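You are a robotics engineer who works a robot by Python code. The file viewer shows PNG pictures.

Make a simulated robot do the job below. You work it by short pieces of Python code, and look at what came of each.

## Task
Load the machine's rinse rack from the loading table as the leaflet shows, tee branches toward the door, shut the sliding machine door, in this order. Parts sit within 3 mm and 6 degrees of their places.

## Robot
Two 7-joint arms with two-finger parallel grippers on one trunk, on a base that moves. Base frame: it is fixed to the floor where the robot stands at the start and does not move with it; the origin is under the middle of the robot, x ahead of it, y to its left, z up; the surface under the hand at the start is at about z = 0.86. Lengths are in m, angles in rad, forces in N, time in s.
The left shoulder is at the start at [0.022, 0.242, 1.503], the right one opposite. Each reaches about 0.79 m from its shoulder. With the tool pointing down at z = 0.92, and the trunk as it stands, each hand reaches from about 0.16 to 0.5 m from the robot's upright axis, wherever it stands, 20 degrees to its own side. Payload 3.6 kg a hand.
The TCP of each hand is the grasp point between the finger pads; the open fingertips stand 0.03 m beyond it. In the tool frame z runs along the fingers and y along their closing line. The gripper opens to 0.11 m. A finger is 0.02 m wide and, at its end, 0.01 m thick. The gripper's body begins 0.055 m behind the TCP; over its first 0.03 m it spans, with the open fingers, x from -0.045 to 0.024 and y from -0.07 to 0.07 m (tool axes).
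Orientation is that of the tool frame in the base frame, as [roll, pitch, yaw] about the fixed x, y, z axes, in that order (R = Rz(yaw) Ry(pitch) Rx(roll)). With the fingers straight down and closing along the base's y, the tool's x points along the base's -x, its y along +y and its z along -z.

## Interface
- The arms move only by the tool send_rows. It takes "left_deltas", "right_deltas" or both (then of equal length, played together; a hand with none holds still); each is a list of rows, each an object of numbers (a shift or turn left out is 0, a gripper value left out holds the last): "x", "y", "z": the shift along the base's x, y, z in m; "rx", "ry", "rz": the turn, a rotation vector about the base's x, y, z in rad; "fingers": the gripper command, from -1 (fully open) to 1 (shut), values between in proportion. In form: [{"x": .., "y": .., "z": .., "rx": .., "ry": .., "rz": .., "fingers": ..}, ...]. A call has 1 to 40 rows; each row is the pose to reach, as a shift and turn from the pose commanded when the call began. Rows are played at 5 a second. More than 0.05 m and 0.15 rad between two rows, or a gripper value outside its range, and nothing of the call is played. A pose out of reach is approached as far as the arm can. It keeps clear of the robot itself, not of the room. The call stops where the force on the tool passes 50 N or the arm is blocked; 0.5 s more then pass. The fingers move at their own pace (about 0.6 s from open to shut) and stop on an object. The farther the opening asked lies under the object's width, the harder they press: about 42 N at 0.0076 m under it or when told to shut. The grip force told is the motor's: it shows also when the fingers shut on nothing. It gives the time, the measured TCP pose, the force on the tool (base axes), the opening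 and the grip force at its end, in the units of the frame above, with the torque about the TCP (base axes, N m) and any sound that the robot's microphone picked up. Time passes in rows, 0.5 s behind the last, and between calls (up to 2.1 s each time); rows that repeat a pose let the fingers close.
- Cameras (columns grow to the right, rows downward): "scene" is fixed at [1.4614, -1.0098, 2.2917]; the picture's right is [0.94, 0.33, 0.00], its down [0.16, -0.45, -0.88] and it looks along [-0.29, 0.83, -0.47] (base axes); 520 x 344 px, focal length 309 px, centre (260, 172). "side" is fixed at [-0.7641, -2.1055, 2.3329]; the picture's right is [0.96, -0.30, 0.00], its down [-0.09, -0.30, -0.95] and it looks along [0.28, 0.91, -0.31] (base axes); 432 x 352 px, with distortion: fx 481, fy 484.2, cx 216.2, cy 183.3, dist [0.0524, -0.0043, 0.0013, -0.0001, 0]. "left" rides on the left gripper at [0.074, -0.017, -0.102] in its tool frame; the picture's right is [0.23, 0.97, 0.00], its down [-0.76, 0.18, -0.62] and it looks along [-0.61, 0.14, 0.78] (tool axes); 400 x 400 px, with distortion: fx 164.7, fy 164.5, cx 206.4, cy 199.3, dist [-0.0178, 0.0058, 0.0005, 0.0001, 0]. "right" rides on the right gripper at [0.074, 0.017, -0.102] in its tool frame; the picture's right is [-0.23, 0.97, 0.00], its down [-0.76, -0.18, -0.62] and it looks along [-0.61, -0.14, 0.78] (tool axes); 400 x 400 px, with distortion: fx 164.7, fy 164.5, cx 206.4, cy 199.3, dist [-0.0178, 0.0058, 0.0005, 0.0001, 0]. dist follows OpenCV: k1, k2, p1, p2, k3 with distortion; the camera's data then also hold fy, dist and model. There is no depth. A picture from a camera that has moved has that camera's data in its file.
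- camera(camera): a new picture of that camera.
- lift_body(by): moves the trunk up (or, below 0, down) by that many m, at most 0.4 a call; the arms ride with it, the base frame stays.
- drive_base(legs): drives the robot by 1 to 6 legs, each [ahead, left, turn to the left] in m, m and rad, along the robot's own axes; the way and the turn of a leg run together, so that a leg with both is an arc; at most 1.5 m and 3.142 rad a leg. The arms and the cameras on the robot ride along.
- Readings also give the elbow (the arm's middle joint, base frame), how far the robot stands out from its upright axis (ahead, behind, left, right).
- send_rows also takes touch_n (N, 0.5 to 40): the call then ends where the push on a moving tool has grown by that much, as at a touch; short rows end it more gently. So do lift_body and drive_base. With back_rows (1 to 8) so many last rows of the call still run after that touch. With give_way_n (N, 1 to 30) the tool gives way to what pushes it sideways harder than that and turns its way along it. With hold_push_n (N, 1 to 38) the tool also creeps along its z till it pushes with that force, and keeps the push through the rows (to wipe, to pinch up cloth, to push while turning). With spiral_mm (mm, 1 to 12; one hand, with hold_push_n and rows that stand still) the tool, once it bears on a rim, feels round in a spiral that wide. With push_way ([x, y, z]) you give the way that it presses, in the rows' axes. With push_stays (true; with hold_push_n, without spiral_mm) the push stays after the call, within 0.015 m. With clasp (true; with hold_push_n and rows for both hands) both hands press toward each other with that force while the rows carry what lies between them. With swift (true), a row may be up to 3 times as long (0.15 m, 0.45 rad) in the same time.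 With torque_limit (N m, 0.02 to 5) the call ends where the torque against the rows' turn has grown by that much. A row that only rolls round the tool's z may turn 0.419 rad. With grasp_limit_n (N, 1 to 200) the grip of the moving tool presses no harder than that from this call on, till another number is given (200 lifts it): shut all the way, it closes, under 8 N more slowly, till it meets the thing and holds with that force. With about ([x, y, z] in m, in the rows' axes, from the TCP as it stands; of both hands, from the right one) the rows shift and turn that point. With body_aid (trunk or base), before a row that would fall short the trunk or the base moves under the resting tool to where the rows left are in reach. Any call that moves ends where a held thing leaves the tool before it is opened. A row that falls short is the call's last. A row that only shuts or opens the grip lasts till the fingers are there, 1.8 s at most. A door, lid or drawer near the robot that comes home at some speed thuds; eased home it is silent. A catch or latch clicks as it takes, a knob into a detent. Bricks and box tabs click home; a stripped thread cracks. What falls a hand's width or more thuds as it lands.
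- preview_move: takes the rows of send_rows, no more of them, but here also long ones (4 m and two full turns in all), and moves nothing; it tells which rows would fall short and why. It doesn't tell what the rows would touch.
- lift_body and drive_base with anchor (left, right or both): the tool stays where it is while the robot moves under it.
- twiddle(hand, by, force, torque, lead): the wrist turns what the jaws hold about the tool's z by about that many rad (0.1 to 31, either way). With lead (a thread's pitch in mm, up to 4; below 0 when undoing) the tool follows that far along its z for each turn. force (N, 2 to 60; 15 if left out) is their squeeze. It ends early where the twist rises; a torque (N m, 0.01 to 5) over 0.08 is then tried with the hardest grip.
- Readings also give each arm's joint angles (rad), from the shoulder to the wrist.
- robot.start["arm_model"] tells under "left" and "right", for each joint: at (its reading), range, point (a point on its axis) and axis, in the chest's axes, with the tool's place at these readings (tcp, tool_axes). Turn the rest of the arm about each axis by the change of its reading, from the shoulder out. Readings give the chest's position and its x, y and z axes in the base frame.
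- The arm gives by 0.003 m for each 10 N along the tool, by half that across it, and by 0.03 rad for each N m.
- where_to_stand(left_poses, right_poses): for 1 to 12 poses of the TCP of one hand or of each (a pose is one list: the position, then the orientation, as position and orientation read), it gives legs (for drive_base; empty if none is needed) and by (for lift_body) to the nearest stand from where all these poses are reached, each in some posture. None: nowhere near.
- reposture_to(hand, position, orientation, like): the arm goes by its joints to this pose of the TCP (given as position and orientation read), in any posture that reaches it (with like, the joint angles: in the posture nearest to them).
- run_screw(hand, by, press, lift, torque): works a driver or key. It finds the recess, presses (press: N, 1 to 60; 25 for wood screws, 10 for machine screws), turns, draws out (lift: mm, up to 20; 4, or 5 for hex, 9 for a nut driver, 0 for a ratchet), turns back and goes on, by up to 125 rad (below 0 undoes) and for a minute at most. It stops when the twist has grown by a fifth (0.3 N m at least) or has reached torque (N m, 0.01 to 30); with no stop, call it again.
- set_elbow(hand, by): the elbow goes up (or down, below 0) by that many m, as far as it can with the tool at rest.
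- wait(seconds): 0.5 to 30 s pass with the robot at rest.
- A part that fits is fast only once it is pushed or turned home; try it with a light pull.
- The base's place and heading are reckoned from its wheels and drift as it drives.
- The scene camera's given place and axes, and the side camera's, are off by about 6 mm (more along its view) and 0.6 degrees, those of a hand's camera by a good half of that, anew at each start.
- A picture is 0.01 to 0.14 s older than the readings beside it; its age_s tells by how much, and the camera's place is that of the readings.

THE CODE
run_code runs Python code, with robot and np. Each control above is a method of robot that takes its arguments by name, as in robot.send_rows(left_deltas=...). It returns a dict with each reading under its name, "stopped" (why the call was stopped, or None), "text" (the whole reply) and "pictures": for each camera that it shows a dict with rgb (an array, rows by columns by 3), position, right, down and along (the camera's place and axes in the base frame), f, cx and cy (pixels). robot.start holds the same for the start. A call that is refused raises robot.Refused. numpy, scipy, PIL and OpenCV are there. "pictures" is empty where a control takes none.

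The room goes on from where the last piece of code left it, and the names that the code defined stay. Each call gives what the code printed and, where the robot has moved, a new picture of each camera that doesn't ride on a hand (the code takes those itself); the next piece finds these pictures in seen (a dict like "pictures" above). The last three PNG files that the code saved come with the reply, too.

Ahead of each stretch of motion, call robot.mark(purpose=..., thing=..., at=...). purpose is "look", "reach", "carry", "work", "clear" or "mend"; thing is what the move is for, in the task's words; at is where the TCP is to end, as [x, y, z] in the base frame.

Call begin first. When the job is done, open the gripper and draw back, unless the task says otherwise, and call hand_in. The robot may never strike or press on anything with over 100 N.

Request:
begin()

```text
The code runs in /workdir/runs/start0.
clock: 0.0
left_position: [0.1965, 0.207, 1.672]
left_orientation: [3.14, 0.001, -3.141]
left_ft_force: [0.2, 0.0, 1.0]
left_moment: [0.01, 0.01, 0.01]
left_opening: 0.11
left_grip_force: 0.1
left_joint angles: [2.587, 0.808, -1.433, 1.895, -1.761, 2.803, -2.962]
left_elbow: [0.146, 0.4484, 1.7035]
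right_position: [0.2854, 0.0096, 1.6541]
right_orientation: [3.14, -0.001, 3.14]
right_ft_force: [0.5, 0.1, -0.9]
right_moment: [-0.01, 0.03, 0.0]
right_opening: 0.1098
right_grip_force: 0.0
right_joint angles: [2.445, 0.141, -1.513, 1.403, -1.587, 2.334, -2.592]
right_elbow: [0.2194, -0.257, 1.7403]
trunk travel left (down, up): [-0.616, 0.147]
robot x, y, heading: [0.0006, 0.0019, 0.0]
stands out: [0.342, 0.27, 0.514, 0.317]
chest position: [0.0016, 0.001, 1.5046]
chest axes: [[1.0, 0.0, -0.0056], [0.0, 1.0, -0.0001], [0.0056, 0.0001, 1.0]]
at 0 s; pictures: scene, side
```

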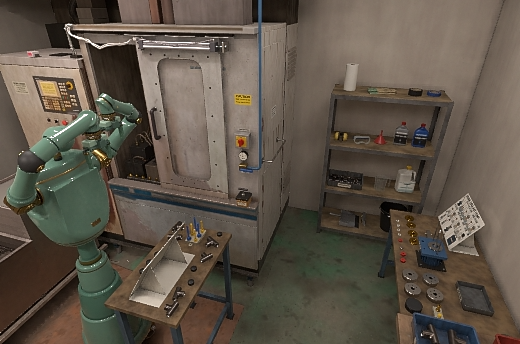

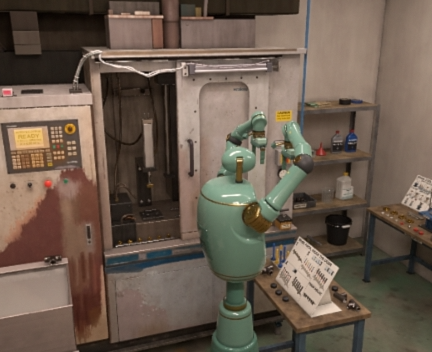

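```python
from PIL import Image
import cv2, json
print(robot.start.keys())
print(robot.start['text'])
print(robot.start['arm_model'])
def up(im, s=3, name='a.png', box=None):
    if box: im = im[box[1]:box[3], box[0]:box[2]]
    o=cv2.resize(im, None, fx=s, fy=s, interpolation=cv2.INTER_CUBIC)
    Image.fromarray(o).save(name)
P=robot.start['pictures']
for k in P: print(k,{a:b for a,b in P[k].items() if a!='rgb'})
up(P['scene']['rgb'],3,'scene.png')
up(P['side']['rgb'],3,'side.png')
L=robot.camera(camera='left'); R=robot.camera(camera='right')
print(L['text'])
up(np.hstack([L['pictures']['left']['rgb'],R['pictures']['right']['rgb']]),2,'hands.png')
```

```text
dict_keys(['stopped', 'text', 'clock', 'left_position', 'left_orientation', 'left_ft_force', 'left_moment', 'left_opening', 'left_grip_force', 'left_joint angles', 'left_elbow', 'right_position', 'right_orientation', 'right_ft_force', 'right_moment', 'right_opening', 'right_grip_force', 'right_joint angles', 'right_elbow', 'trunk travel left (down, up)', 'robot x, y, heading', 'stands out', 'chest position', 'chest axes', 'pictures', 'arm_model'])
clock: 0.0
left_position: [0.1965, 0.207, 1.672]
left_orientation: [3.14, 0.001, -3.141]
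left_ft_force: [0.2, 0.0, 1.0]
left_moment: [0.01, 0.01, 0.01]
left_opening: 0.11
left_grip_force: 0.1
left_joint angles: [2.587, 0.808, -1.433, 1.895, -1.761, 2.803, -2.962]
left_elbow: [0.146, 0.4484, 1.7035]
right_position: [0.2854, 0.0096, 1.6541]
right_orientation: [3.14, -0.001, 3.14]
right_ft_force: [0.5, 0.1, -0.9]
right_moment: [-0.01, 0.03, 0.0]
right_opening: 0.1098
right_grip_force: 0.0
right_joint angles: [2.445, 0.141, -1.513, 1.403, -1.587, 2.334, -2.592]
right_elbow: [0.2194, -0.257, 1.7403]
trunk travel left (down, up): [-0.616, 0.147]
robot x, y, heading: [0.0006, 0.0019, 0.0]
stands out: [0.342, 0.27, 0.514, 0.317]
chest position: [0.0016, 0.001, 1.5046]
chest axes: [[1.0, 0.0, -0.0056], [0.0, 1.0, -0.0001], [0.0056, 0.0001, 1.0]]
{'left': {'at': [2.58571, 0.80756, -1.43222, 1.89525, -1.76156, 2.80248, -2.9613], 'range': [[-1.15192, 2.96706], [-0.40143, 2.56563], [-2.56563, 2.56563], [0.03491, 2.51327], [-2.86234, 2.86234], [-2.86234, 2.86234], [-3.00197, 3.00197]], 'point': [[0.0196, 0.1735, -0.0027], [0.0196, 0.2415, -0.0027], [0.0537, 0.3091, 0.0523], [0.141, 0.447, 0.2004], [0.1655, 0.3795, 0.2652], [0.191, 0.2073, 0.3549], [0.1913, 0.2073, 0.2999]], 'axis': [[0.0, -1.0, -0.0001], [-0.8496, -0.0001, 0.5274], [-0.3646, -0.7225, -0.5874], [0.8941, -0.0954, -0.4376], [-0.1304, 0.8793, -0.458], [0.1524, 0.8521, 0.5006], [-0.0052, 0.0004, 1.0]], 'slides': [False, False, False, False, False, False, False], 'tcp': [0.192, 0.2073, 0.1649], 'tool_axes': [[-1.0, -0.0003, -0.0052], [-0.0003, 1.0, -0.0004], [0.0052, -0.0004, -1.0]]}, 'right': {'at': [2.44573, 0.14085, -1.51372, 1.40237, -1.58616, 2.33316, -2.59181], 'range': [[-1.15192, 2.96706], [-0.40143, 2.56563], [-2.56563, 2.56563], [0.03491, 2.51327], [-2.86234, 2.86234], [-2.86234, 2.86234], [-3.00197,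 3.00197]], 'point': [[0.0196, -0.1739, -0.0028], [0.0196, -0.2419, -0.0028], [0.079, -0.2551, 0.0684], [0.2189, -0.2569, 0.2386], [0.2509, -0.1781, 0.2846], [0.2807, 0.0081, 0.3374], [0.2809, 0.0082, 0.2824]], 'axis': [[0.0, -1.0, -0.0001], [0.7676, 0.0001, -0.6409], [0.6345, -0.1405, 0.76], [-0.7715, -0.0566, 0.6337], [0.1517, 0.9509, 0.2697], [-0.4488, 0.7398, -0.5014], [0.0048, 0.0013, -1.0]], 'slides': [False, False, False, False, False, False, False], 'tcp': [0.2816, 0.0083, 0.1474], 'tool_axes': [[-1.0, 0.0017, -0.0048], [0.0016, 1.0, 0.0013], [0.0048, 0.0013, -1.0]]}}
scene {'position': array([ 1.4614, -1.0098,  2.2917]), 'right': array([0.9427, 0.3337, 0.    ]), 'down': array([ 0.158 , -0.4463, -0.8808]), 'along': array([-0.2939,  0.8304, -0.4734]), 'f': 309.0, 'cx': 260.0, 'cy': 172.0, 'age_s': 0.093}
right {'position': array([0.2108, 0.0277, 1.755 ]), 'right': array([2.291e-01, 9.734e-01, 4.000e-04]), 'down': array([ 0.7621, -0.1797,  0.622 ]), 'along': array([ 0.6055, -0.1423, -0.7831]), 'f': 164.7, 'cx': 206.4, 'cy': 199.3, 'fy': 164.5, 'dist': array([-0.0178,  0.0058,  0.0005,  0.0001,  0.    ]), 'model': 'radial', 'age_s': 0.026}
left {'position': array([0.1206, 0.1897, 1.7723]), 'right': array([-2.278e-01,  9.737e-01,  7.000e-04]), 'down': array([0.7622, 0.1778, 0.6225]), 'along': array([ 0.6059,  0.1424, -0.7827]), 'f': 164.7, 'cx': 206.4, 'cy': 199.3, 'fy': 164.5, 'dist': array([-0.0178,  0.0058,  0.0005,  0.0001,  0.    ]), 'model': 'radial', 'age_s': 0.02}
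side {'position': array([-0.7641, -2.1055,  2.3329]), 'right': array([ 0.9554, -0.2952,  0.    ]), 'down': array([-0.0916, -0.2964, -0.9507]), 'along': array([ 0.2806,  0.9083, -0.3103]), 'f': 481.0, 'cx': 216.2, 'cy': 183.3, 'fy': 484.2, 'dist': array([ 0.0524, -0.0043,  0.0013, -0.0001,  0.    ]), 'model': 'radial', 'age_s': 0.106}
taken
at 0 s; pictures: scene.png, side.png, hands.png
```

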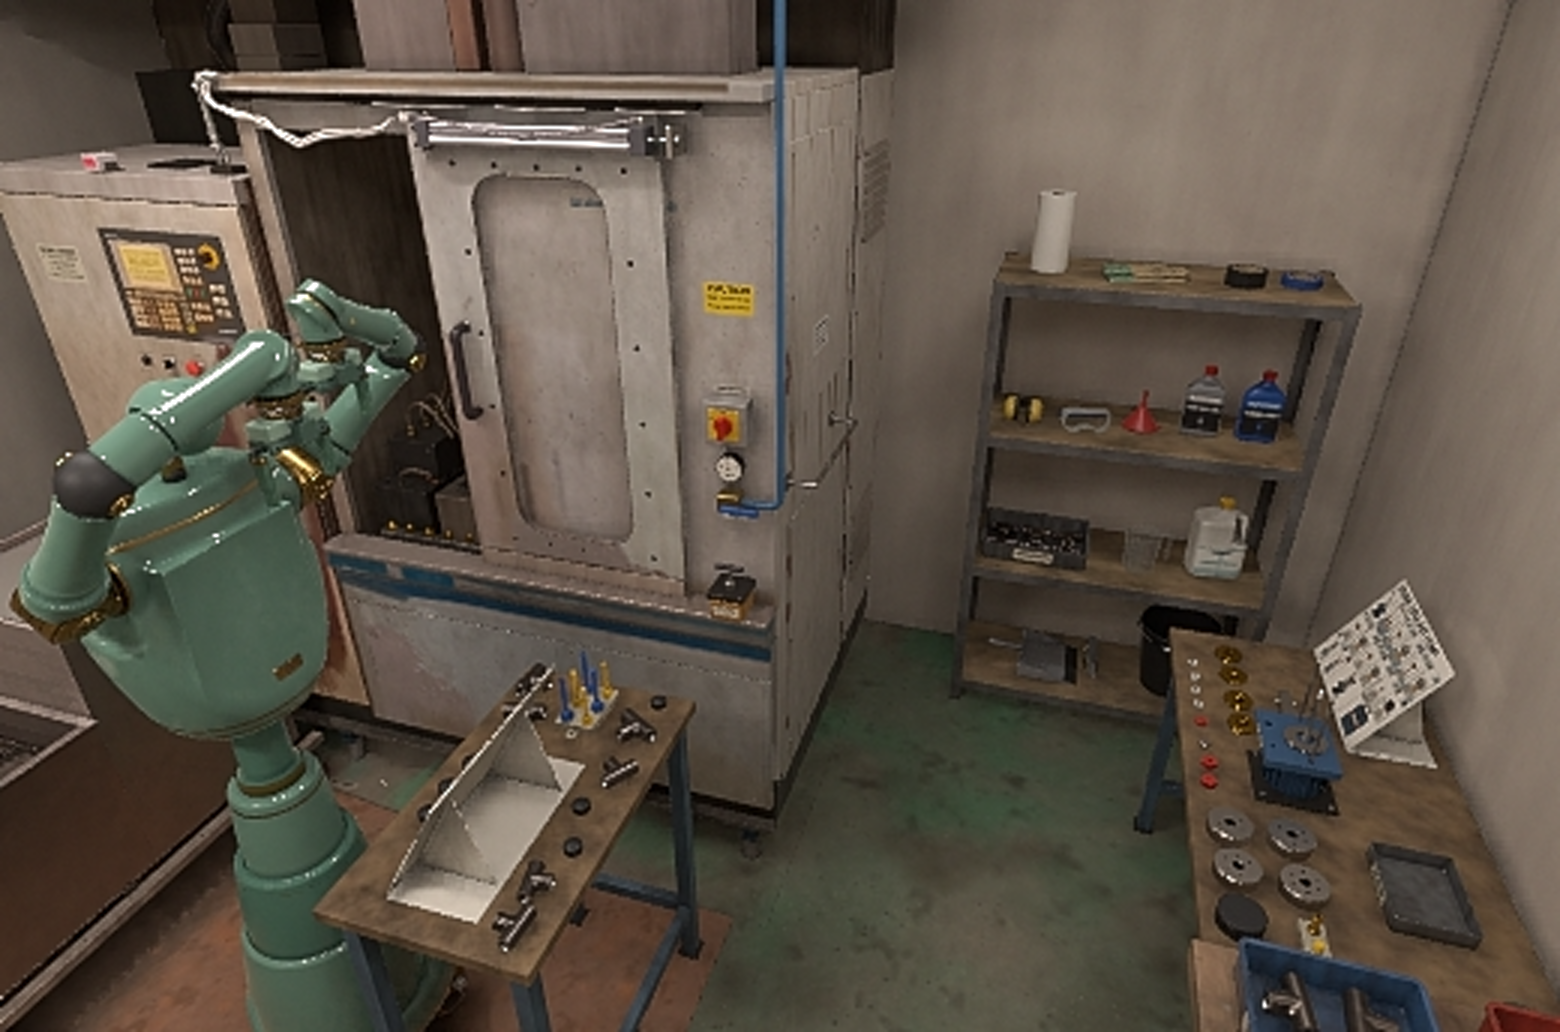

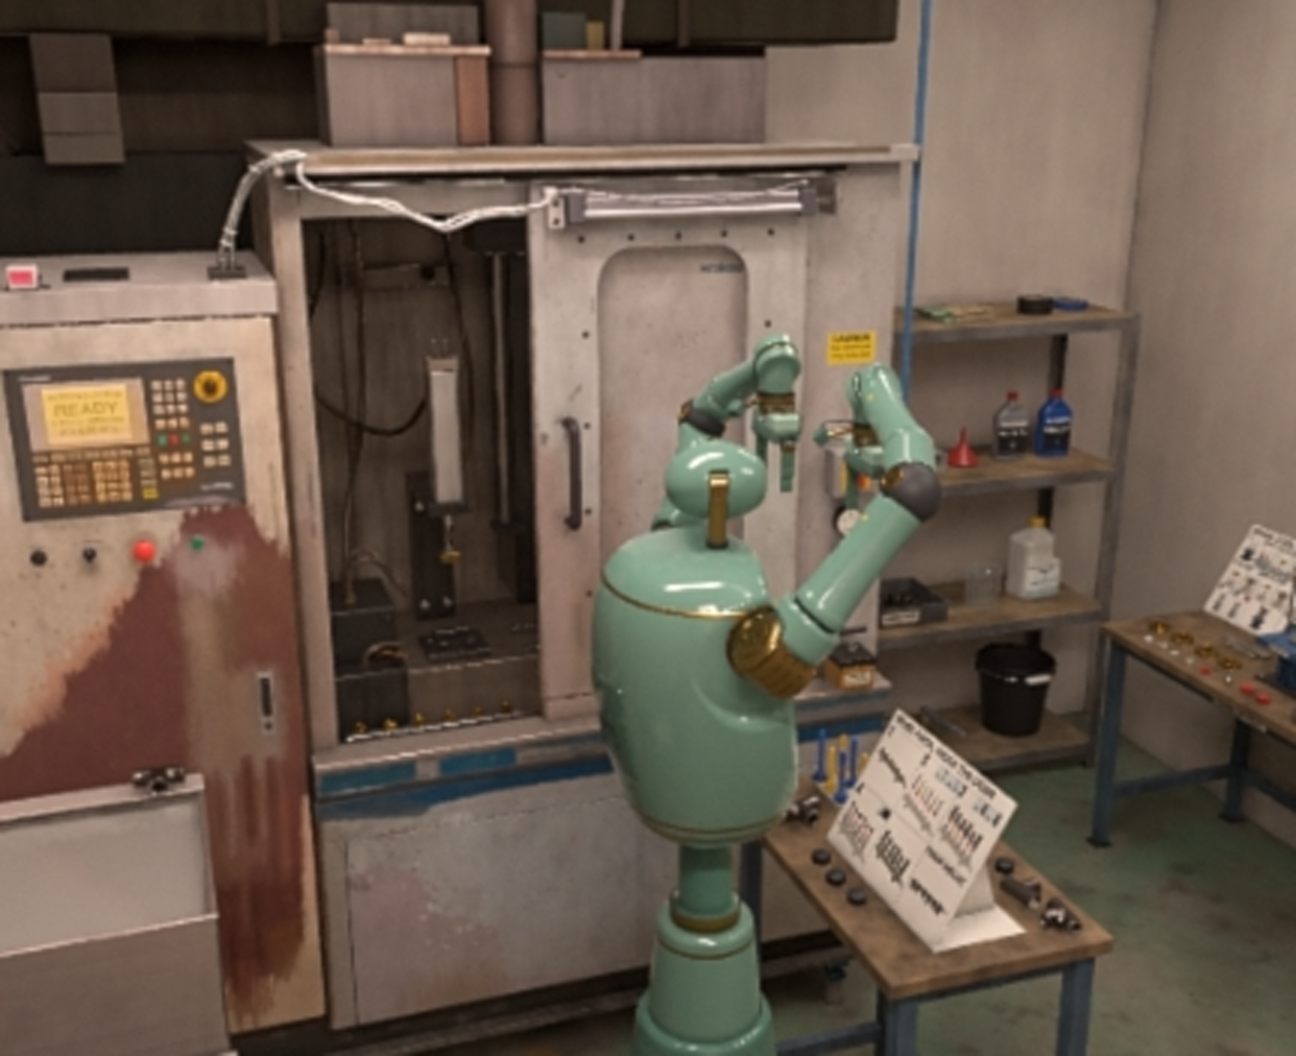

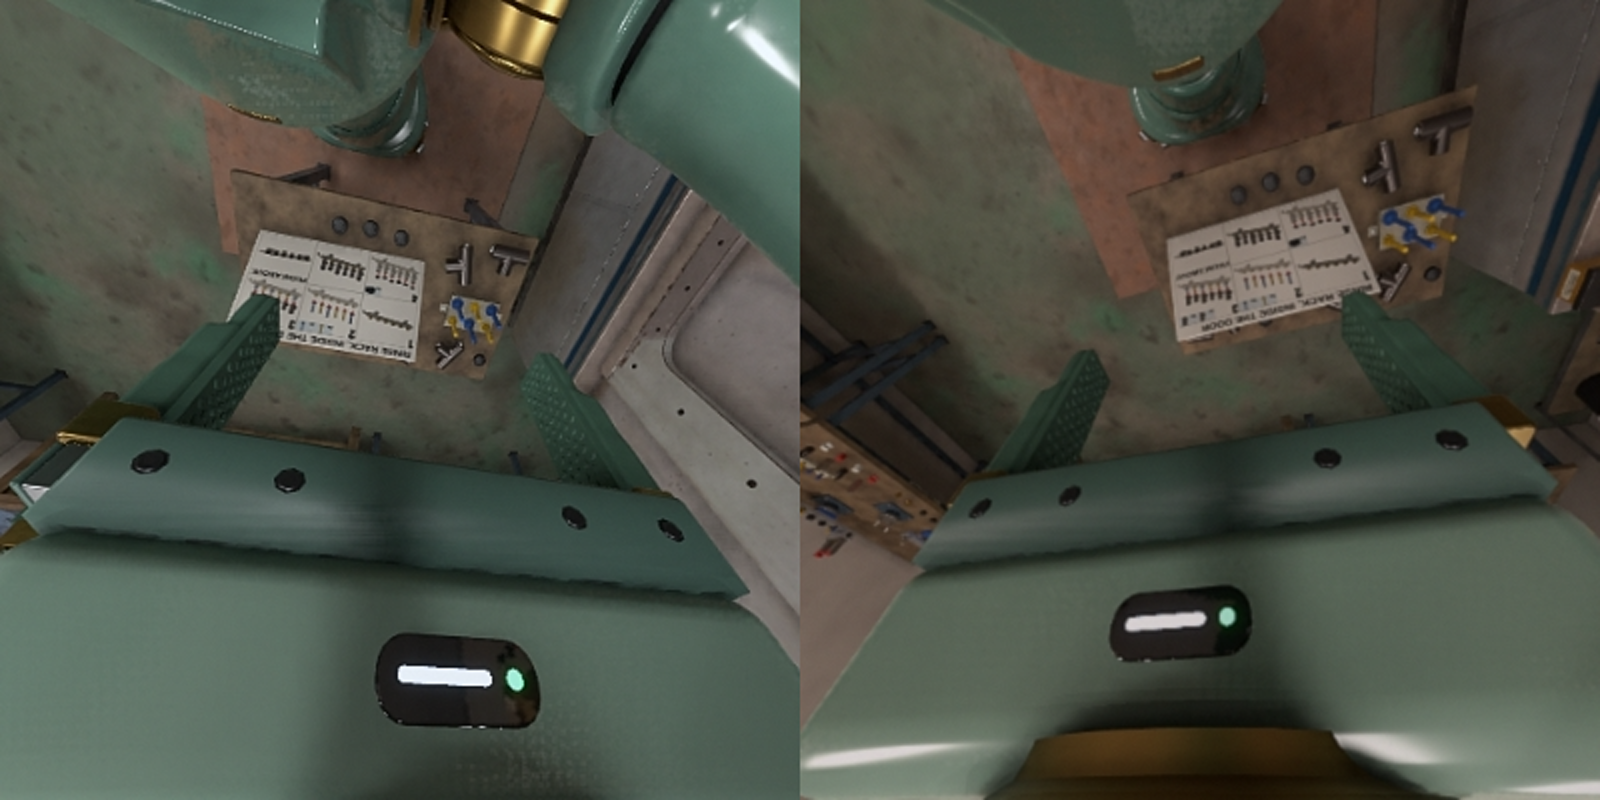

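```python
from scipy.spatial.transform import Rotation as Rot
def K(c): return np.array([[c['f'],0,c['cx']],[0,c.get('fy',c['f']),c['cy']],[0,0,1]],float)
def Dd(c): return np.array(c.get('dist',np.zeros(5)),float)
def Rc(c): return np.array([c['right'],c['down'],c['along']],float)
def ray(c,u,v):
    p=cv2.undistortPoints(np.array([[[u,v]]],float),K(c),Dd(c))[0,0]
    d=Rc(c).T@np.array([p[0],p[1],1]); return np.array(c['position'],float), d/np.linalg.norm(d)
def proj(c,X):
    X=np.atleast_2d(np.array(X,float)); q=(X-c['position'])@Rc(c).T
    o,_=cv2.projectPoints(q,np.zeros(3),np.zeros(3),K(c),Dd(c)); return o[:,0,:]
def onp(c,u,v,val,ax=2):
    o,d=ray(c,u,v); return o+d*(val-o[ax])/d[ax]
def tri(obs):
    A=np.zeros((3,3));b=np.zeros(3);rs=[ray(*o) for o in obs]
    for o,d in rs:
        M=np.eye(3)-np.outer(d,d);A+=M;b+=M@o
    X=np.linalg.solve(A,b)
    return X,[round(float(np.linalg.norm(np.cross(X-o,d))),4) for o,d in rs]
def crop(c,box,s,name,grid=10,rot=False,gain=1.0,gamma=1.0):
    im=c['rgb'] if isinstance(c,dict) else c
    x0,y0,x1,y1=box
    o=cv2.resize(im[y0:y1,x0:x1],None,fx=s,fy=s,interpolation=cv2.INTER_CUBIC)
    o=np.clip(255*((o/255.)**gamma)*gain,0,255).astype(np.uint8).copy()
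    if rot: o=o[::-1,::-1].copy()
    elif grid:
        for x in range((x0//grid+1)*grid,x1,grid):
            X=int((x-x0+.5)*s); cv2.line(o,(X,0),(X,8),(0,255,255),1); cv2.putText(o,str(x),(X-12,20),0,0.4,(0,255,255),1)
        for y in range((y0//grid+1)*grid,y1,grid):
            Y=int((y-y0+.5)*s); cv2.line(o,(0,Y),(8,Y),(0,255,255),1); cv2.putText(o,str(y),(10,Y+4),0,0.4,(0,255,255),1)
    if name: Image.fromarray(o).save(name)
    return o
np.set_printoptions(precision=4,suppress=True,linewidth=160)
S0=P['scene'];D0=P['side'];L0=L['pictures']['left'];R0=R['pictures']['right']
crop(L0,(105,75,285,200),8,'a.png',rot=True,gain=1.3)
crop(R0,(155,35,350,185),7,'b.png',rot=True,gain=1.5)
crop(D0,(95,170,205,260),12,'c.png',gamma=0.7)
print(tri([(S0,315/3,912/3),(L0,232/2,168/2)]))
print(tri([(S0,697/3,703/3),(L0,483/2,378/2),(R0,(1442-800)/2,296/2)]))
print(tri([(S0,530/3,978/3),(D0,1112/3,941/3),(R0,(1187-800)/2,353/2)]))
print('handle',tri([(S0,465/3,328/3),(D0,570/3,422/3)]),tri([(S0,475/3,412/3),(D0,574/3,524/3)]))
print('sill',tri([(S0,482/3,553/3),(D0,545/3,718/3)]))
```

```text
(array([ 0.2675, -0.2061,  0.8436]), [0.0024, 0.0024])
(array([0.6936, 0.5722, 0.8494]), [0.0058, 0.0017, 0.0074])
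(array([ 0.7129, -0.177 ,  0.8451]), [0.0101, 0.0087, 0.0029])
handle (array([-0.0268,  0.8505,  1.6205]), [0.0075, 0.0075]) (array([-0.0261,  0.8345,  1.4   ]), [0.0043, 0.0043])
sill (array([-0.0987,  0.8529,  0.9464]), [0.0019, 0.0019])
at 0 s; pictures: a.png, b.png, c.png
```

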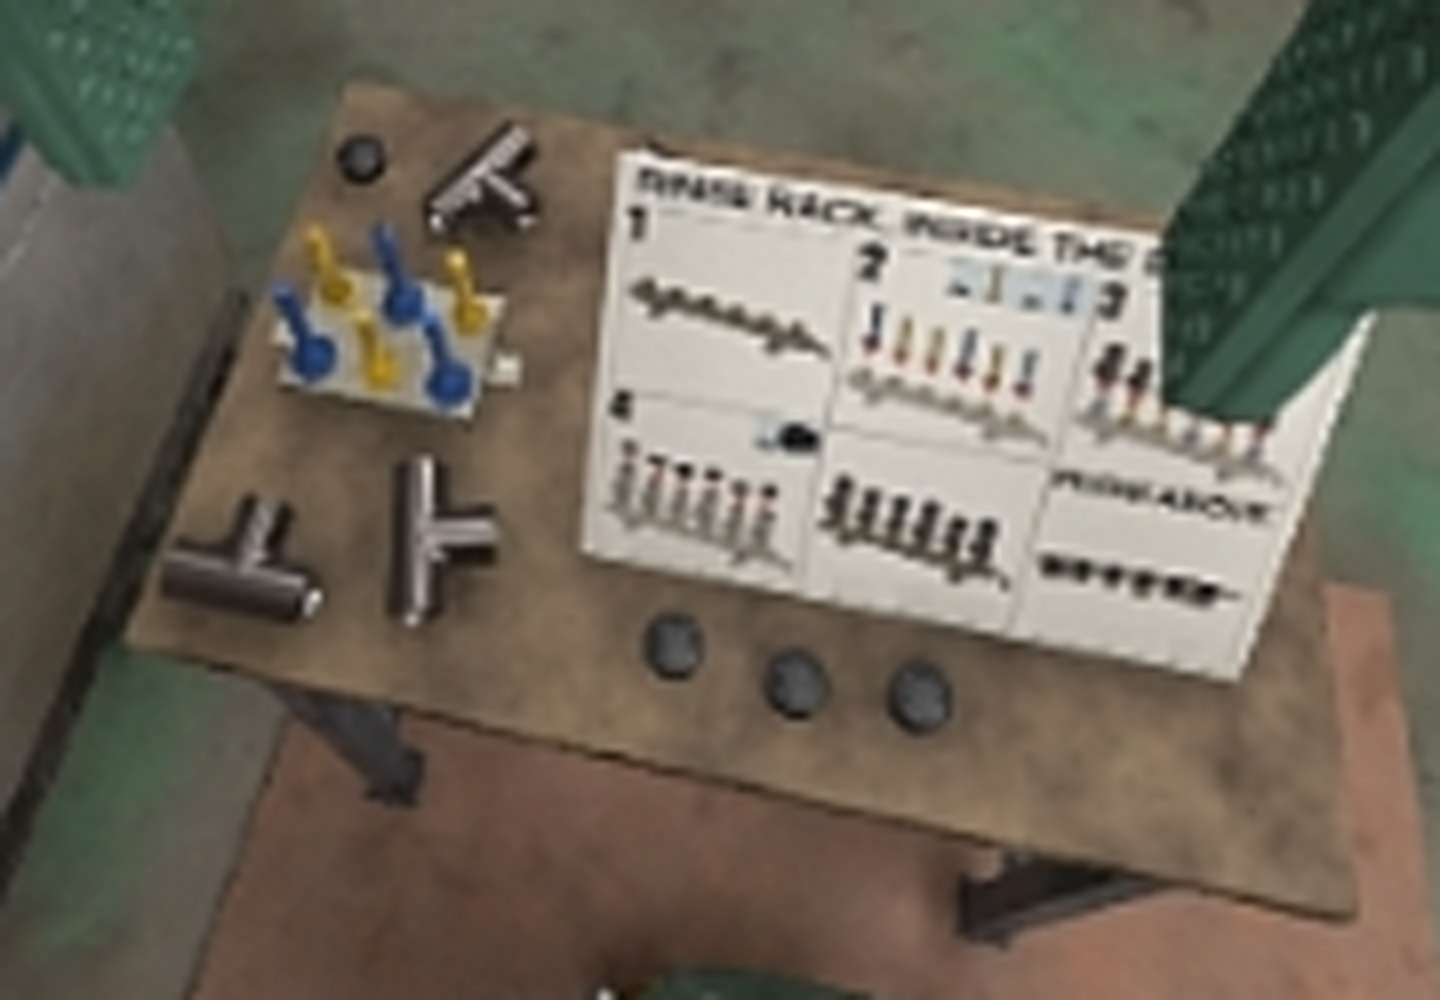

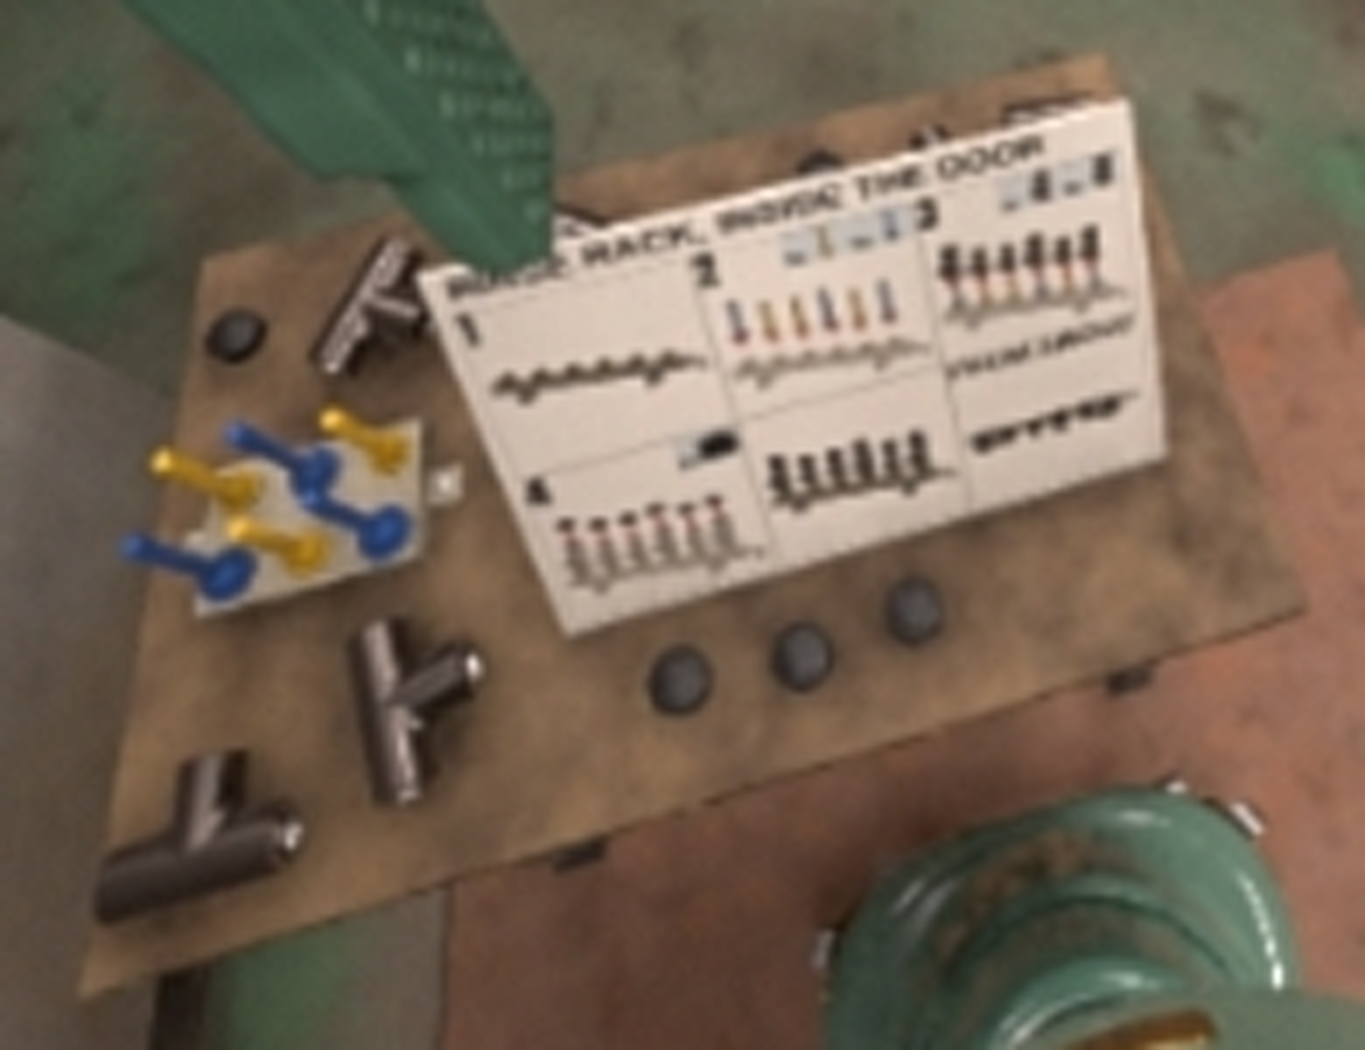

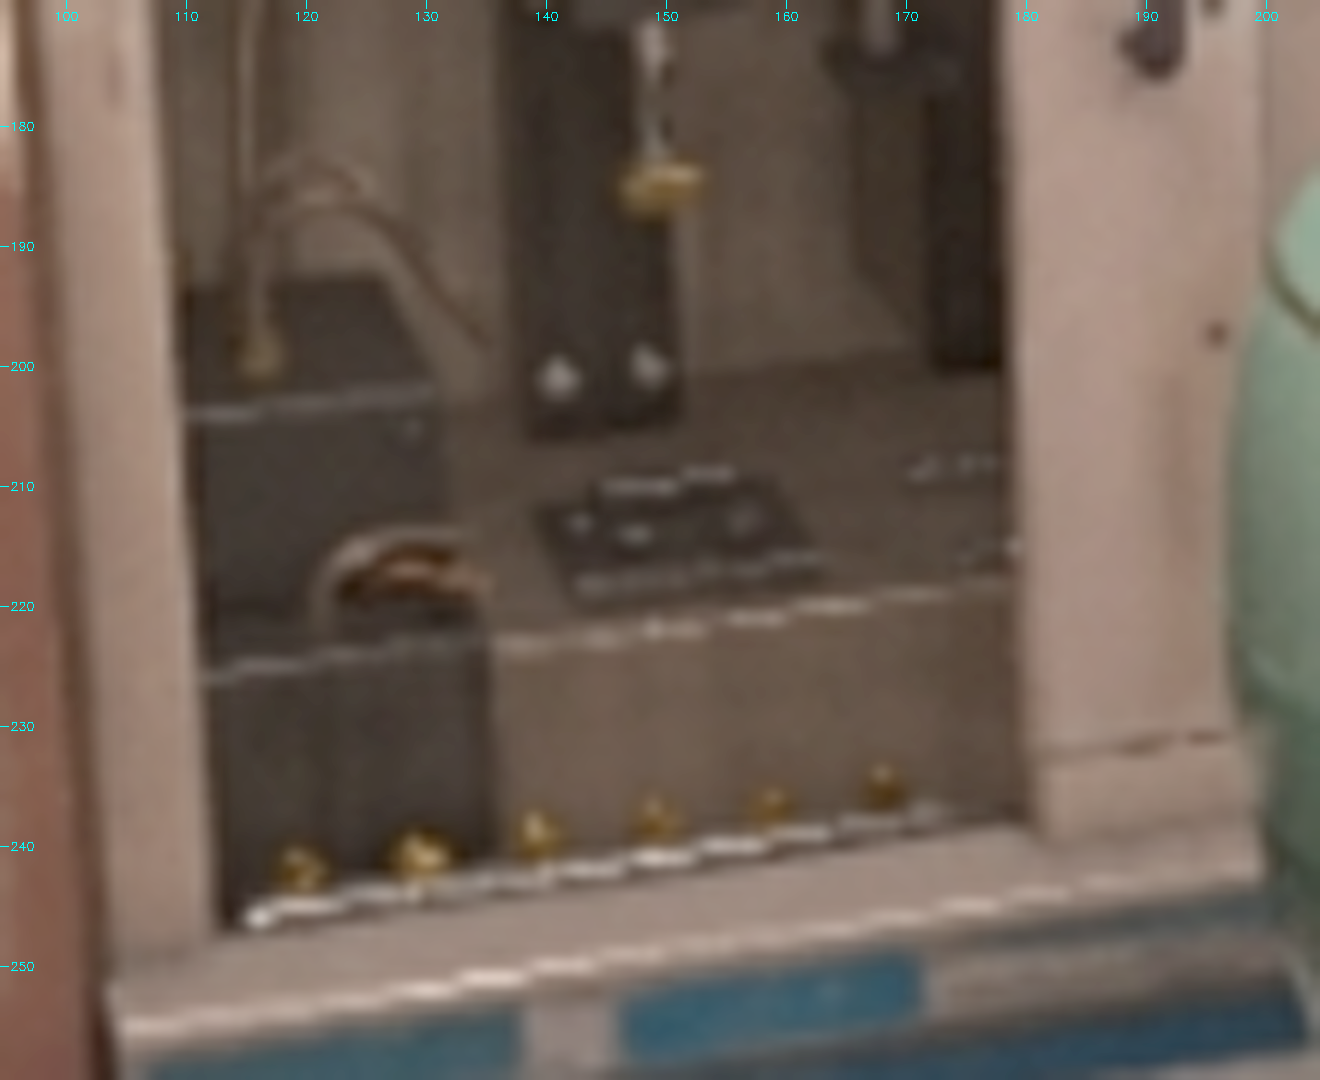

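```python
crop(S0,(100,210,240,335),10,'a.png',gamma=0.8)
crop(S0,(100,125,175,195),14,'b.png',gamma=0.6)
crop(D0,(245,230,380,345),10,'c.png',gamma=0.9)
```

```text
at 0 s; pictures: a.png, b.png, c.png
```

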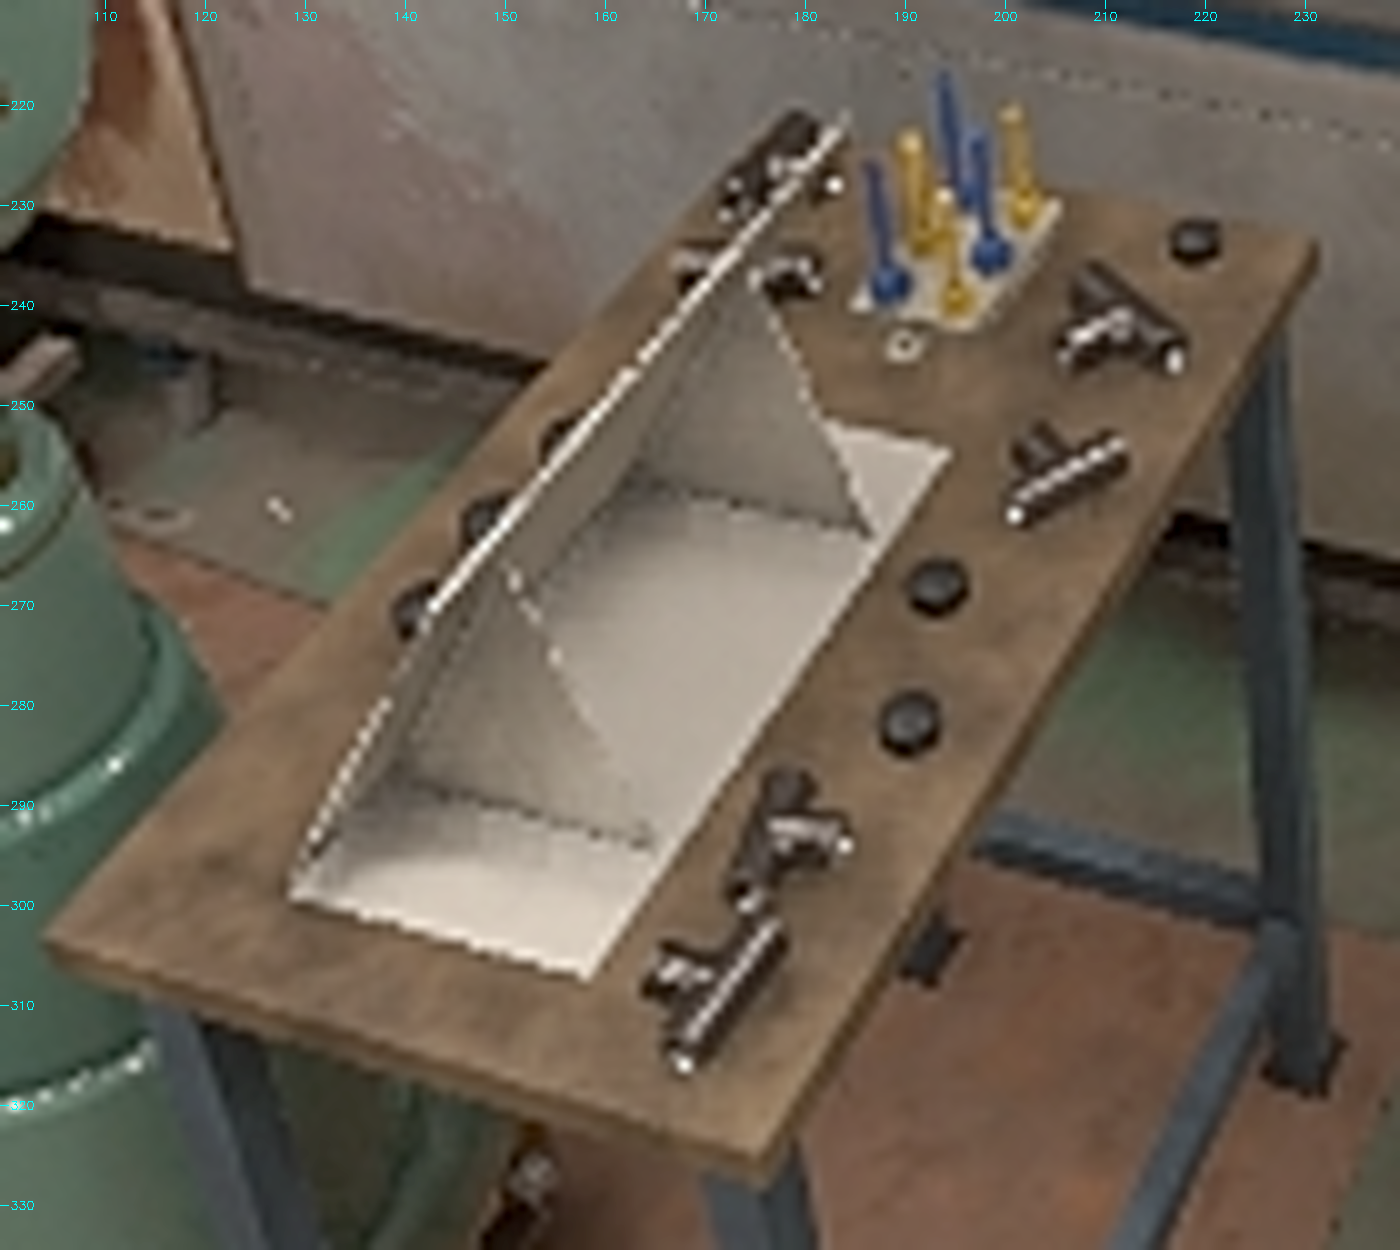

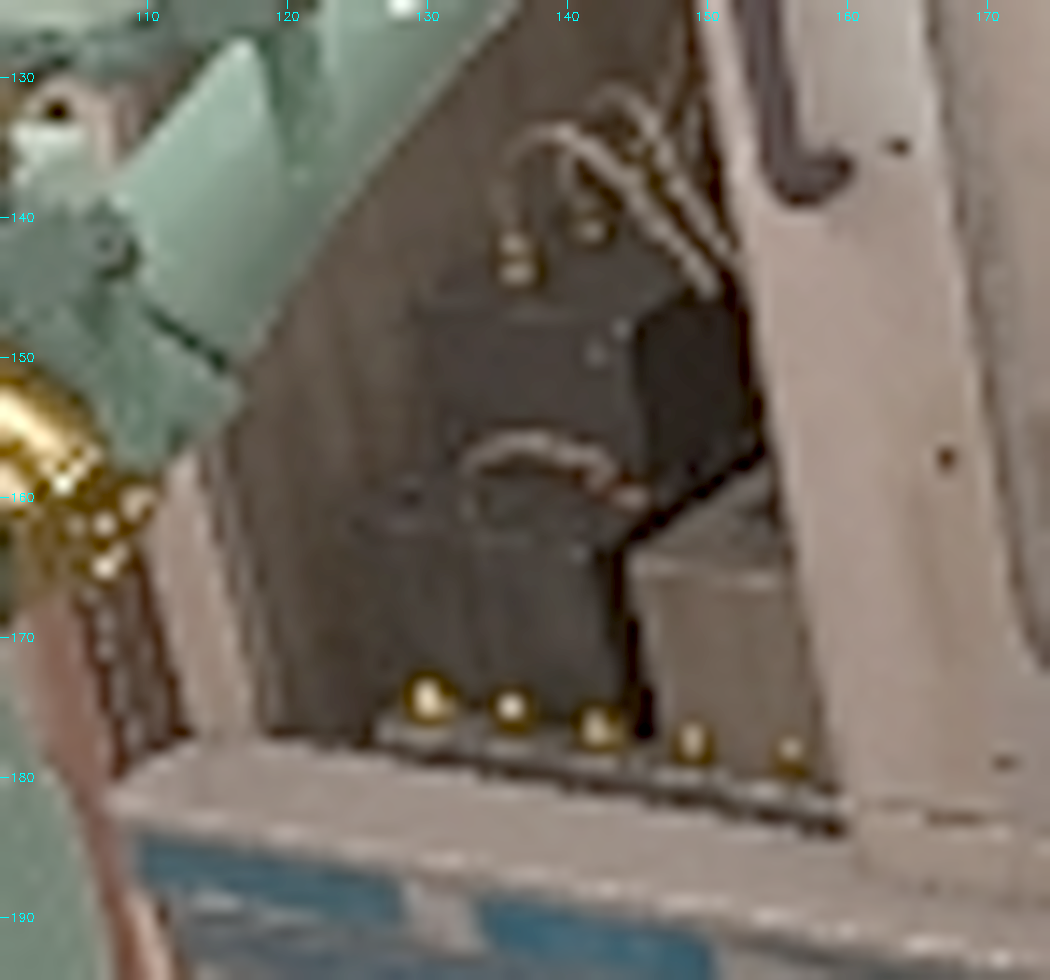

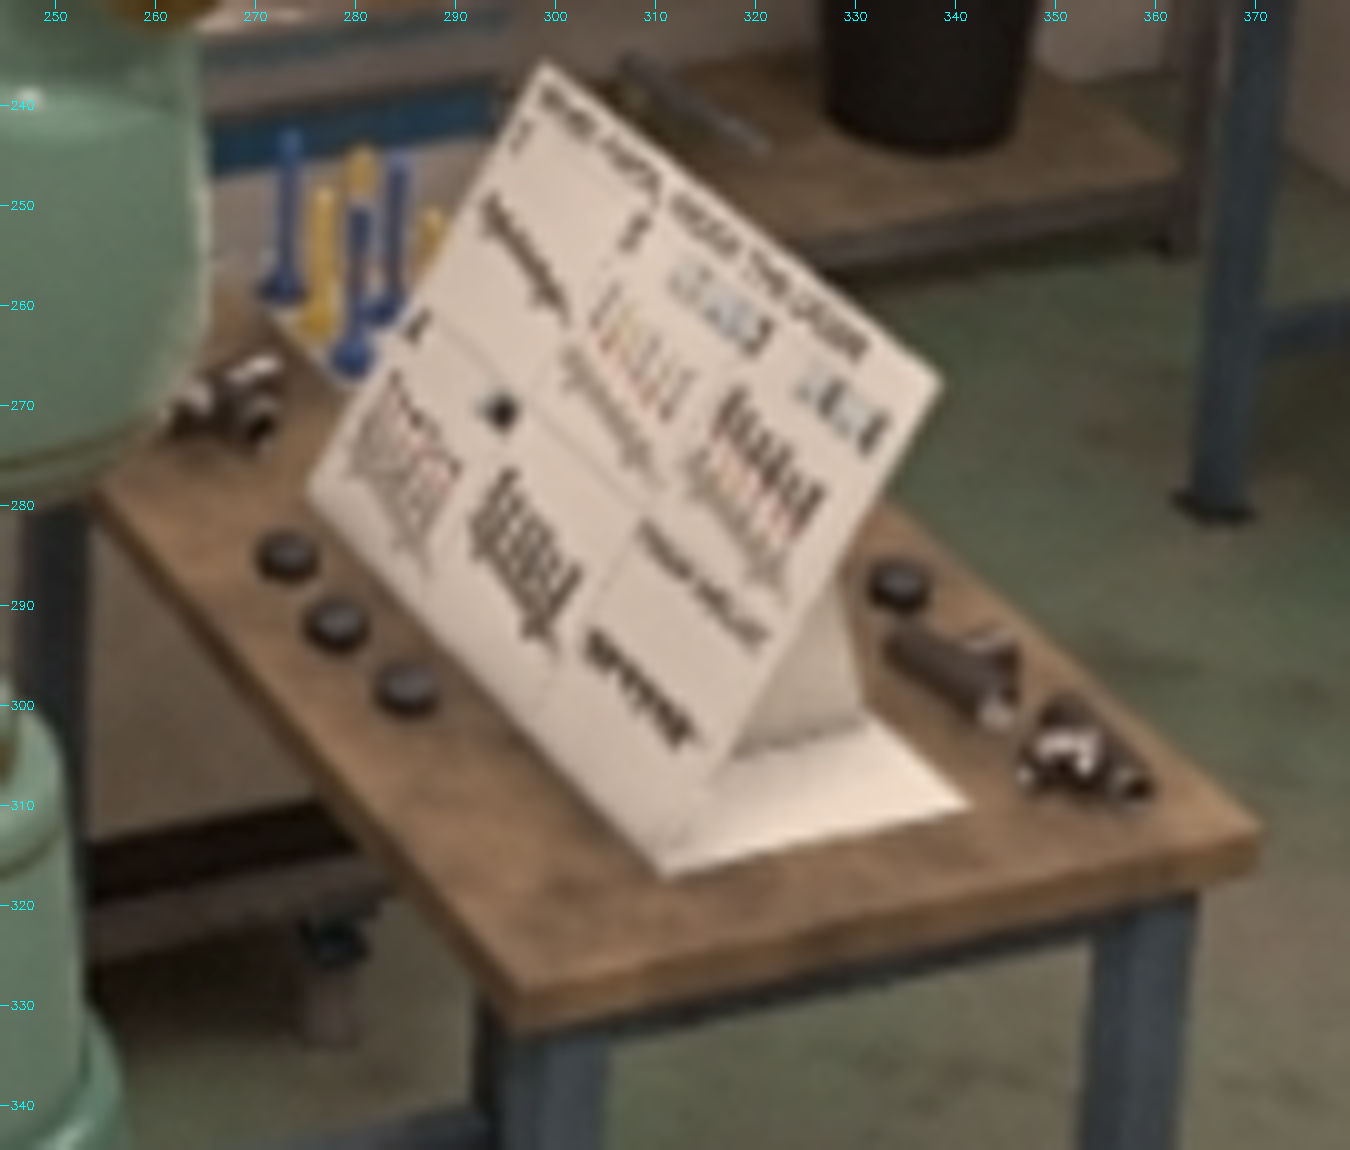

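```python
def sa(X,Y): return (S0,100+X/10-.5,210+Y/10-.5)
def sb(X,Y): return (S0,100+X/14-.5,125+Y/14-.5)
def dc(X,Y): return (D0,245+X/10-.5,230+Y/10-.5)
def dr(X,Y): return (D0,95+X/12-.5,170+Y/12-.5)
def la(X,Y): return (L0,285-X/8-.5,200-Y/8-.5)
def rb(X,Y): return (R0,350-X/7-.5,185-Y/7-.5)
print('leaf TL',tri([sa(848,115),dc(545,62),la(620,152),rb(417,272)]))
print('leaf TR',tri([sa(430,610),dc(942,378),rb(1130,98)]))
print('leaf BR',tri([sa(290,895),dc(665,875),rb(1167,457),la(1240,680)]))
print('leaf BL',tri([dc(305,490),rb(568,635),la(582,550)]))
print('base back R',tri([sa(590,978),dc(970,803)]), onp(*sa(950,452),0.85))
print('caps',tri([la(675,645),rb(680,680),dc(287,553)]),tri([la(797,682),rb(802,655),dc(337,622)]),tri([la(920,695),rb(915,608),dc(406,688)]))
print('cap far',tri([la(362,158),rb(236,335),sa(1195,240)]), onp(*sa(938,585),0.87), tri([sa(911,722),dc(900,585)]))
print('tees',tri([la(245,580),rb(205,865)]),tri([la(415,540),rb(388,712)]),tri([la(478,175),rb(365,305),sa(1130,312)]))
print(onp(*sa(1070,480),0.87),onp(*sa(770,835),0.87),onp(*sa(728,992),0.87))
print('noz tips')
print(tri([la(287,293),rb(133,547),sa(945,78),dc(291,135)]))
print(tri([la(365,318),rb(240,530),sa(910,137),dc(324,192)]))
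print(tri([la(430,322),rb(310,497),sa(875,165),dc(359,212)]))
print(tri([la(316,237),rb(162,462),sa(1013,112),dc(361,152)]))
print(tri([la(384,236),rb(237,435),sa(979,137),dc(398,170)]))
print(tri([la(457,262),rb(333,420),sa(943,195),dc(433,213)]))
print('noz base',tri([la(312,357),rb(225,575),dc(285,288)]),tri([la(448,385),rb(383,532),sa(890,287),dc(352,360)]))
print('rack')
for a,b in zip([(430,700),(512,708),(598,728),(693,742),(791,752)],[(298,870),(420,855),(537,832),(655,820),(772,805)]):
    print(tri([sb(*a),dr(*b)]))
print('opening L bottom',tri([sb(255,735),dr(222,935)]))
print('sill L front',tri([sb(108,797),dr(115,1025)]))
print('block top', tri([sb(620,545),dr(492,642)]), tri([sb(635,320),dr(435,388)]))
print('opening TL',tri([(S0,258/3,122/3),(D0,303/3,217/3)]))
print('table corners',onp(*sa(45,935),.85),onp(*sa(765,1155),.85),onp(*sa(1315,243),.85),onp(*la(125,637),.85),onp(*rb(80,995),.85))
```

```text
leaf TL (array([0.5065, 0.2869, 1.1299]), [0.0085, 0.0102, 0.0044, 0.0035])
leaf TR (array([ 0.5236, -0.1288,  1.1251]), [0.0103, 0.0091, 0.0029])
leaf BR (array([ 0.3764, -0.1379,  0.864 ]), [0.0088, 0.0088, 0.0063, 0.0079])
leaf BL (array([0.355 , 0.2793, 0.8791]), [0.0083, 0.0034, 0.0066])
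base back R (array([ 0.5651, -0.1251,  0.8621]), [0.0096, 0.0096]) [0.5436 0.2918 0.85  ]
caps (array([0.3127, 0.2092, 0.8819]), [0.0066, 0.0046, 0.0086]) (array([0.3093, 0.1321, 0.8807]), [0.0067, 0.0044, 0.0079]) (array([0.3185, 0.0575, 0.8802]), [0.0069, 0.0041, 0.0085])
cap far (array([0.6127, 0.5225, 0.8718]), [0.0019, 0.0048, 0.0043]) [0.6082 0.1696 0.87  ] (array([0.6415, 0.081 , 0.8677]), [0.0079, 0.0079])
tees (array([0.2844, 0.4686, 0.9193]), [0.0001, 0.0001]) (array([0.3345, 0.3768, 0.9124]), [0.0017, 0.0017]) (array([0.6113, 0.4251, 0.8833]), [0.003, 0.0043, 0.0029])
[0.6418 0.2771 0.87  ] [ 0.6157 -0.0274  0.87  ] [ 0.6517 -0.1232  0.87  ]
noz tips
(array([0.4373, 0.493 , 0.9963]), [0.0059, 0.0033, 0.0085, 0.0124])
(array([0.438 , 0.4422, 0.9808]), [0.0056, 0.0026, 0.0076, 0.0114])
(array([0.4414, 0.3972, 0.9902]), [0.0047, 0.0058, 0.0067, 0.0104])
(array([0.4884, 0.4963, 0.9773]), [0.0054, 0.0047, 0.0083, 0.0114])
(array([0.4913, 0.447 , 0.9896]), [0.0061, 0.0037, 0.0062, 0.0103])
(array([0.491 , 0.3957, 0.9803]), [0.0042, 0.0025, 0.0078, 0.0108])
noz base (array([0.4343, 0.4925, 0.8982]), [0.0049, 0.0044, 0.0082]) (array([0.4409, 0.3967, 0.8868]), [0.0051, 0.005, 0.0081, 0.0109])
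rack
(array([-0.5067,  0.9547,  0.9272]), [0.0088, 0.0088])
(array([-0.439 ,  0.9534,  0.9308]), [0.0057, 0.0057])
(array([-0.3713,  0.9536,  0.9321]), [0.0091, 0.0091])
(array([-0.3028,  0.96  ,  0.9292]), [0.0074, 0.0074])
(array([-0.2336,  0.9681,  0.928 ]), [0.0052, 0.0052])
opening L bottom (array([-0.5582,  0.8559,  0.9413]), [0.0072, 0.0072])
sill L front (array([-0.6207,  0.79  ,  0.9238]), [0.0112, 0.0112])
block top (array([-0.3841,  1.019 ,  1.0282]), [0.0055, 0.0055]) (array([-0.4   ,  1.0902,  1.1584]), [0.0074, 0.0074])
opening TL (array([-0.554 ,  0.8707,  2.0676]), [0.0003, 0.0003])
table corners [ 0.2648 -0.205   0.85  ] [ 0.7133 -0.1876  0.85  ] [0.6829 0.5657 0.85  ] [0.2468 0.5532 0.85  ] [0.2454 0.5642 0.85  ]
at 0 s; pictures: none, as the robot has not moved
```

```python
from scipy.optimize import least_squares
AM=robot.start['arm_model']
def fk(hand,q):
    m=AM[hand]; R=np.eye(3); t=np.zeros(3); pts=[]
    for i in range(7):
        p=np.array(m['point'][i]); a=np.array(m['axis'][i]); a=a/np.linalg.norm(a)
        pts.append(R@p+t)
        Ri=Rot.from_rotvec(a*(q[i]-m['at'][i])).as_matrix()
        t=R@(p-Ri@p)+t; R=R@Ri
    T=np.array(m['tool_axes']).T
    return R@np.array(m['tcp'])+t, R@T, np.array(pts)
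def Rz(a): return Rot.from_rotvec([0,0,a]).as_matrix()
def Ry(a): return Rot.from_rotvec([0,a,0]).as_matrix()
def Rx(a): return Rot.from_rotvec([a,0,0]).as_matrix()
def E2R(e): return Rot.from_euler('xyz',e).as_matrix()
def R2E(R): return Rot.from_matrix(R).as_euler('xyz')
DOWN=np.diag([-1.,1,-1])
def ik(hand,p,R,q0,chest=(0,0,1.5046),hd=0,w=0.02,qn=None):
    Rb=Rz(hd); pl=Rb.T@(np.array(p)-chest); Rl=Rb.T@R
    lo,hi=np.array(AM[hand]['range']).T
    qn=np.array(q0 if qn is None else qn)
    def f(q):
        a,b,_=fk(hand,q)
        return np.r_[(a-pl)*10,Rot.from_matrix(b@Rl.T).as_rotvec()*3,w*(q-qn)]
    r=least_squares(f,np.clip(q0,lo+.02,hi-.02),bounds=(lo+.01,hi-.01))
    a,b,pts=fk(hand,r.x)
    return r.x,np.linalg.norm(a-pl),np.linalg.norm(r.fun[3:6])/3,(Rb@pts.T).T+chest
for h in ['left','right']:
    a,b,pts=fk(h,np.zeros(7)); print(h,a,'\n',b,'\n',pts)
rng=np.random.default_rng(0)
for h,sg in [('left',1),('right',-1)]:
  for yaw in [0,np.pi/2,np.pi,-np.pi/2]:
    for s6 in [1,-1]:
        q,e,er,pts=ik(h,[0.45,0.1*sg,1.0],Rz(yaw)@DOWN,[0.5,0.6,-0.5,1.3,0,s6*1.5,0],qn=[0.5,0.8,-0.5,1.3,0,s6*1.5,0])
        print(h,round(yaw,2),q.round(2),round(e,3),round(er,3),pts[3].round(2))
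```

```text
left [ 0.0197  0.2415 -0.7928] 
 [[-1.     -0.      0.0002]
 [-0.      1.      0.    ]
 [-0.0002  0.     -1.    ]] 
 [[ 0.0196  0.1735 -0.0027]
 [ 0.0196  0.2415 -0.0027]
 [ 0.0197  0.2415 -0.0963]
 [ 0.0488  0.2414 -0.3147]
 [ 0.0197  0.2414 -0.407 ]
 [ 0.0197  0.2414 -0.6028]
 [ 0.0197  0.2414 -0.6578]]
right [ 0.0201 -0.242  -0.7929] 
 [[-1.     -0.0001  0.0003]
 [-0.      1.      0.    ]
 [-0.0003  0.     -1.    ]] 
 [[ 0.0196 -0.1739 -0.0028]
 [ 0.0196 -0.2419 -0.0028]
 [ 0.0197 -0.2419 -0.0965]
 [ 0.0489 -0.2419 -0.3148]
 [ 0.0198 -0.2419 -0.407 ]
 [ 0.0199 -0.2419 -0.6029]
 [ 0.02   -0.2419 -0.6579]]
left 0 [ 0.44 -0.39  0.18  1.04  0.11 -1.74  0.59] 0.0 0.0 [0.17 0.13 1.25]
left 0 [ 0.43 -0.24 -0.11  1.04  0.4  -1.81  0.78] 0.0 0.0 [0.17 0.17 1.24]
left 1.57 [ 0.43 -0.29 -0.02  1.04  2.33  1.8  -1.97] 0.0 0.0 [0.17 0.15 1.24]
left 1.57 [ 0.44 -0.39  0.18  1.04  0.11 -1.75  2.16] 0.0 0.0 [0.17 0.13 1.25]
left 3.14 [ 1.08  0.22 -1.86  1.04 -2.16  1.19  0.64] 0.0 0.0 [0.29 0.28 1.35]
left 3.14 [ 0.59  0.09 -0.79  1.04  1.   -1.73 -2.  ] 0.0 0.0 [0.21 0.25 1.25]
left -1.57 [ 0.94  0.24 -1.57  1.04 -2.44  1.36  2.09] 0.0 0.0 [0.27 0.29 1.32]
left -1.57 [ 0.5  -0.02 -0.53  1.04  0.8  -1.8  -0.54] 0.0 0.0 [0.19 0.22 1.24]
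right 0 [ 0.44 -0.39  0.18  1.04  0.11 -1.75  0.59] 0.0 0.0 [ 0.17 -0.13  1.25]
right 0 [ 0.43 -0.24 -0.11  1.04  0.4  -1.81  0.78] 0.0 0.0 [ 0.17 -0.17  1.24]
right 1.57 [ 0.94  0.24 -1.57  1.04 -2.44  1.36  2.09] 0.0 0.0 [ 0.27 -0.29  1.32]
right 1.57 [ 0.5  -0.02 -0.53  1.04  0.8  -1.8  -0.54] 0.0 0.0 [ 0.19 -0.22  1.24]
right 3.14 [ 1.08  0.22 -1.86  1.04 -2.16  1.19  0.64] 0.0 0.0 [ 0.29 -0.28  1.35]
right 3.14 [ 0.59  0.09 -0.79  1.04  1.   -1.73 -2.  ] 0.0 0.0 [ 0.21 -0.25  1.25]
right -1.57 [ 0.43 -0.29 -0.02  1.04  2.33  1.8  -1.97] 0.0 0.0 [ 0.17 -0.15  1.24]
right -1.57 [ 0.44 -0.39  0.18  1.04  0.11 -1.75  2.16] 0.0 0.0 [ 0.17 -0.13  1.25]
at 0 s; pictures: none, as the robot has not moved
```

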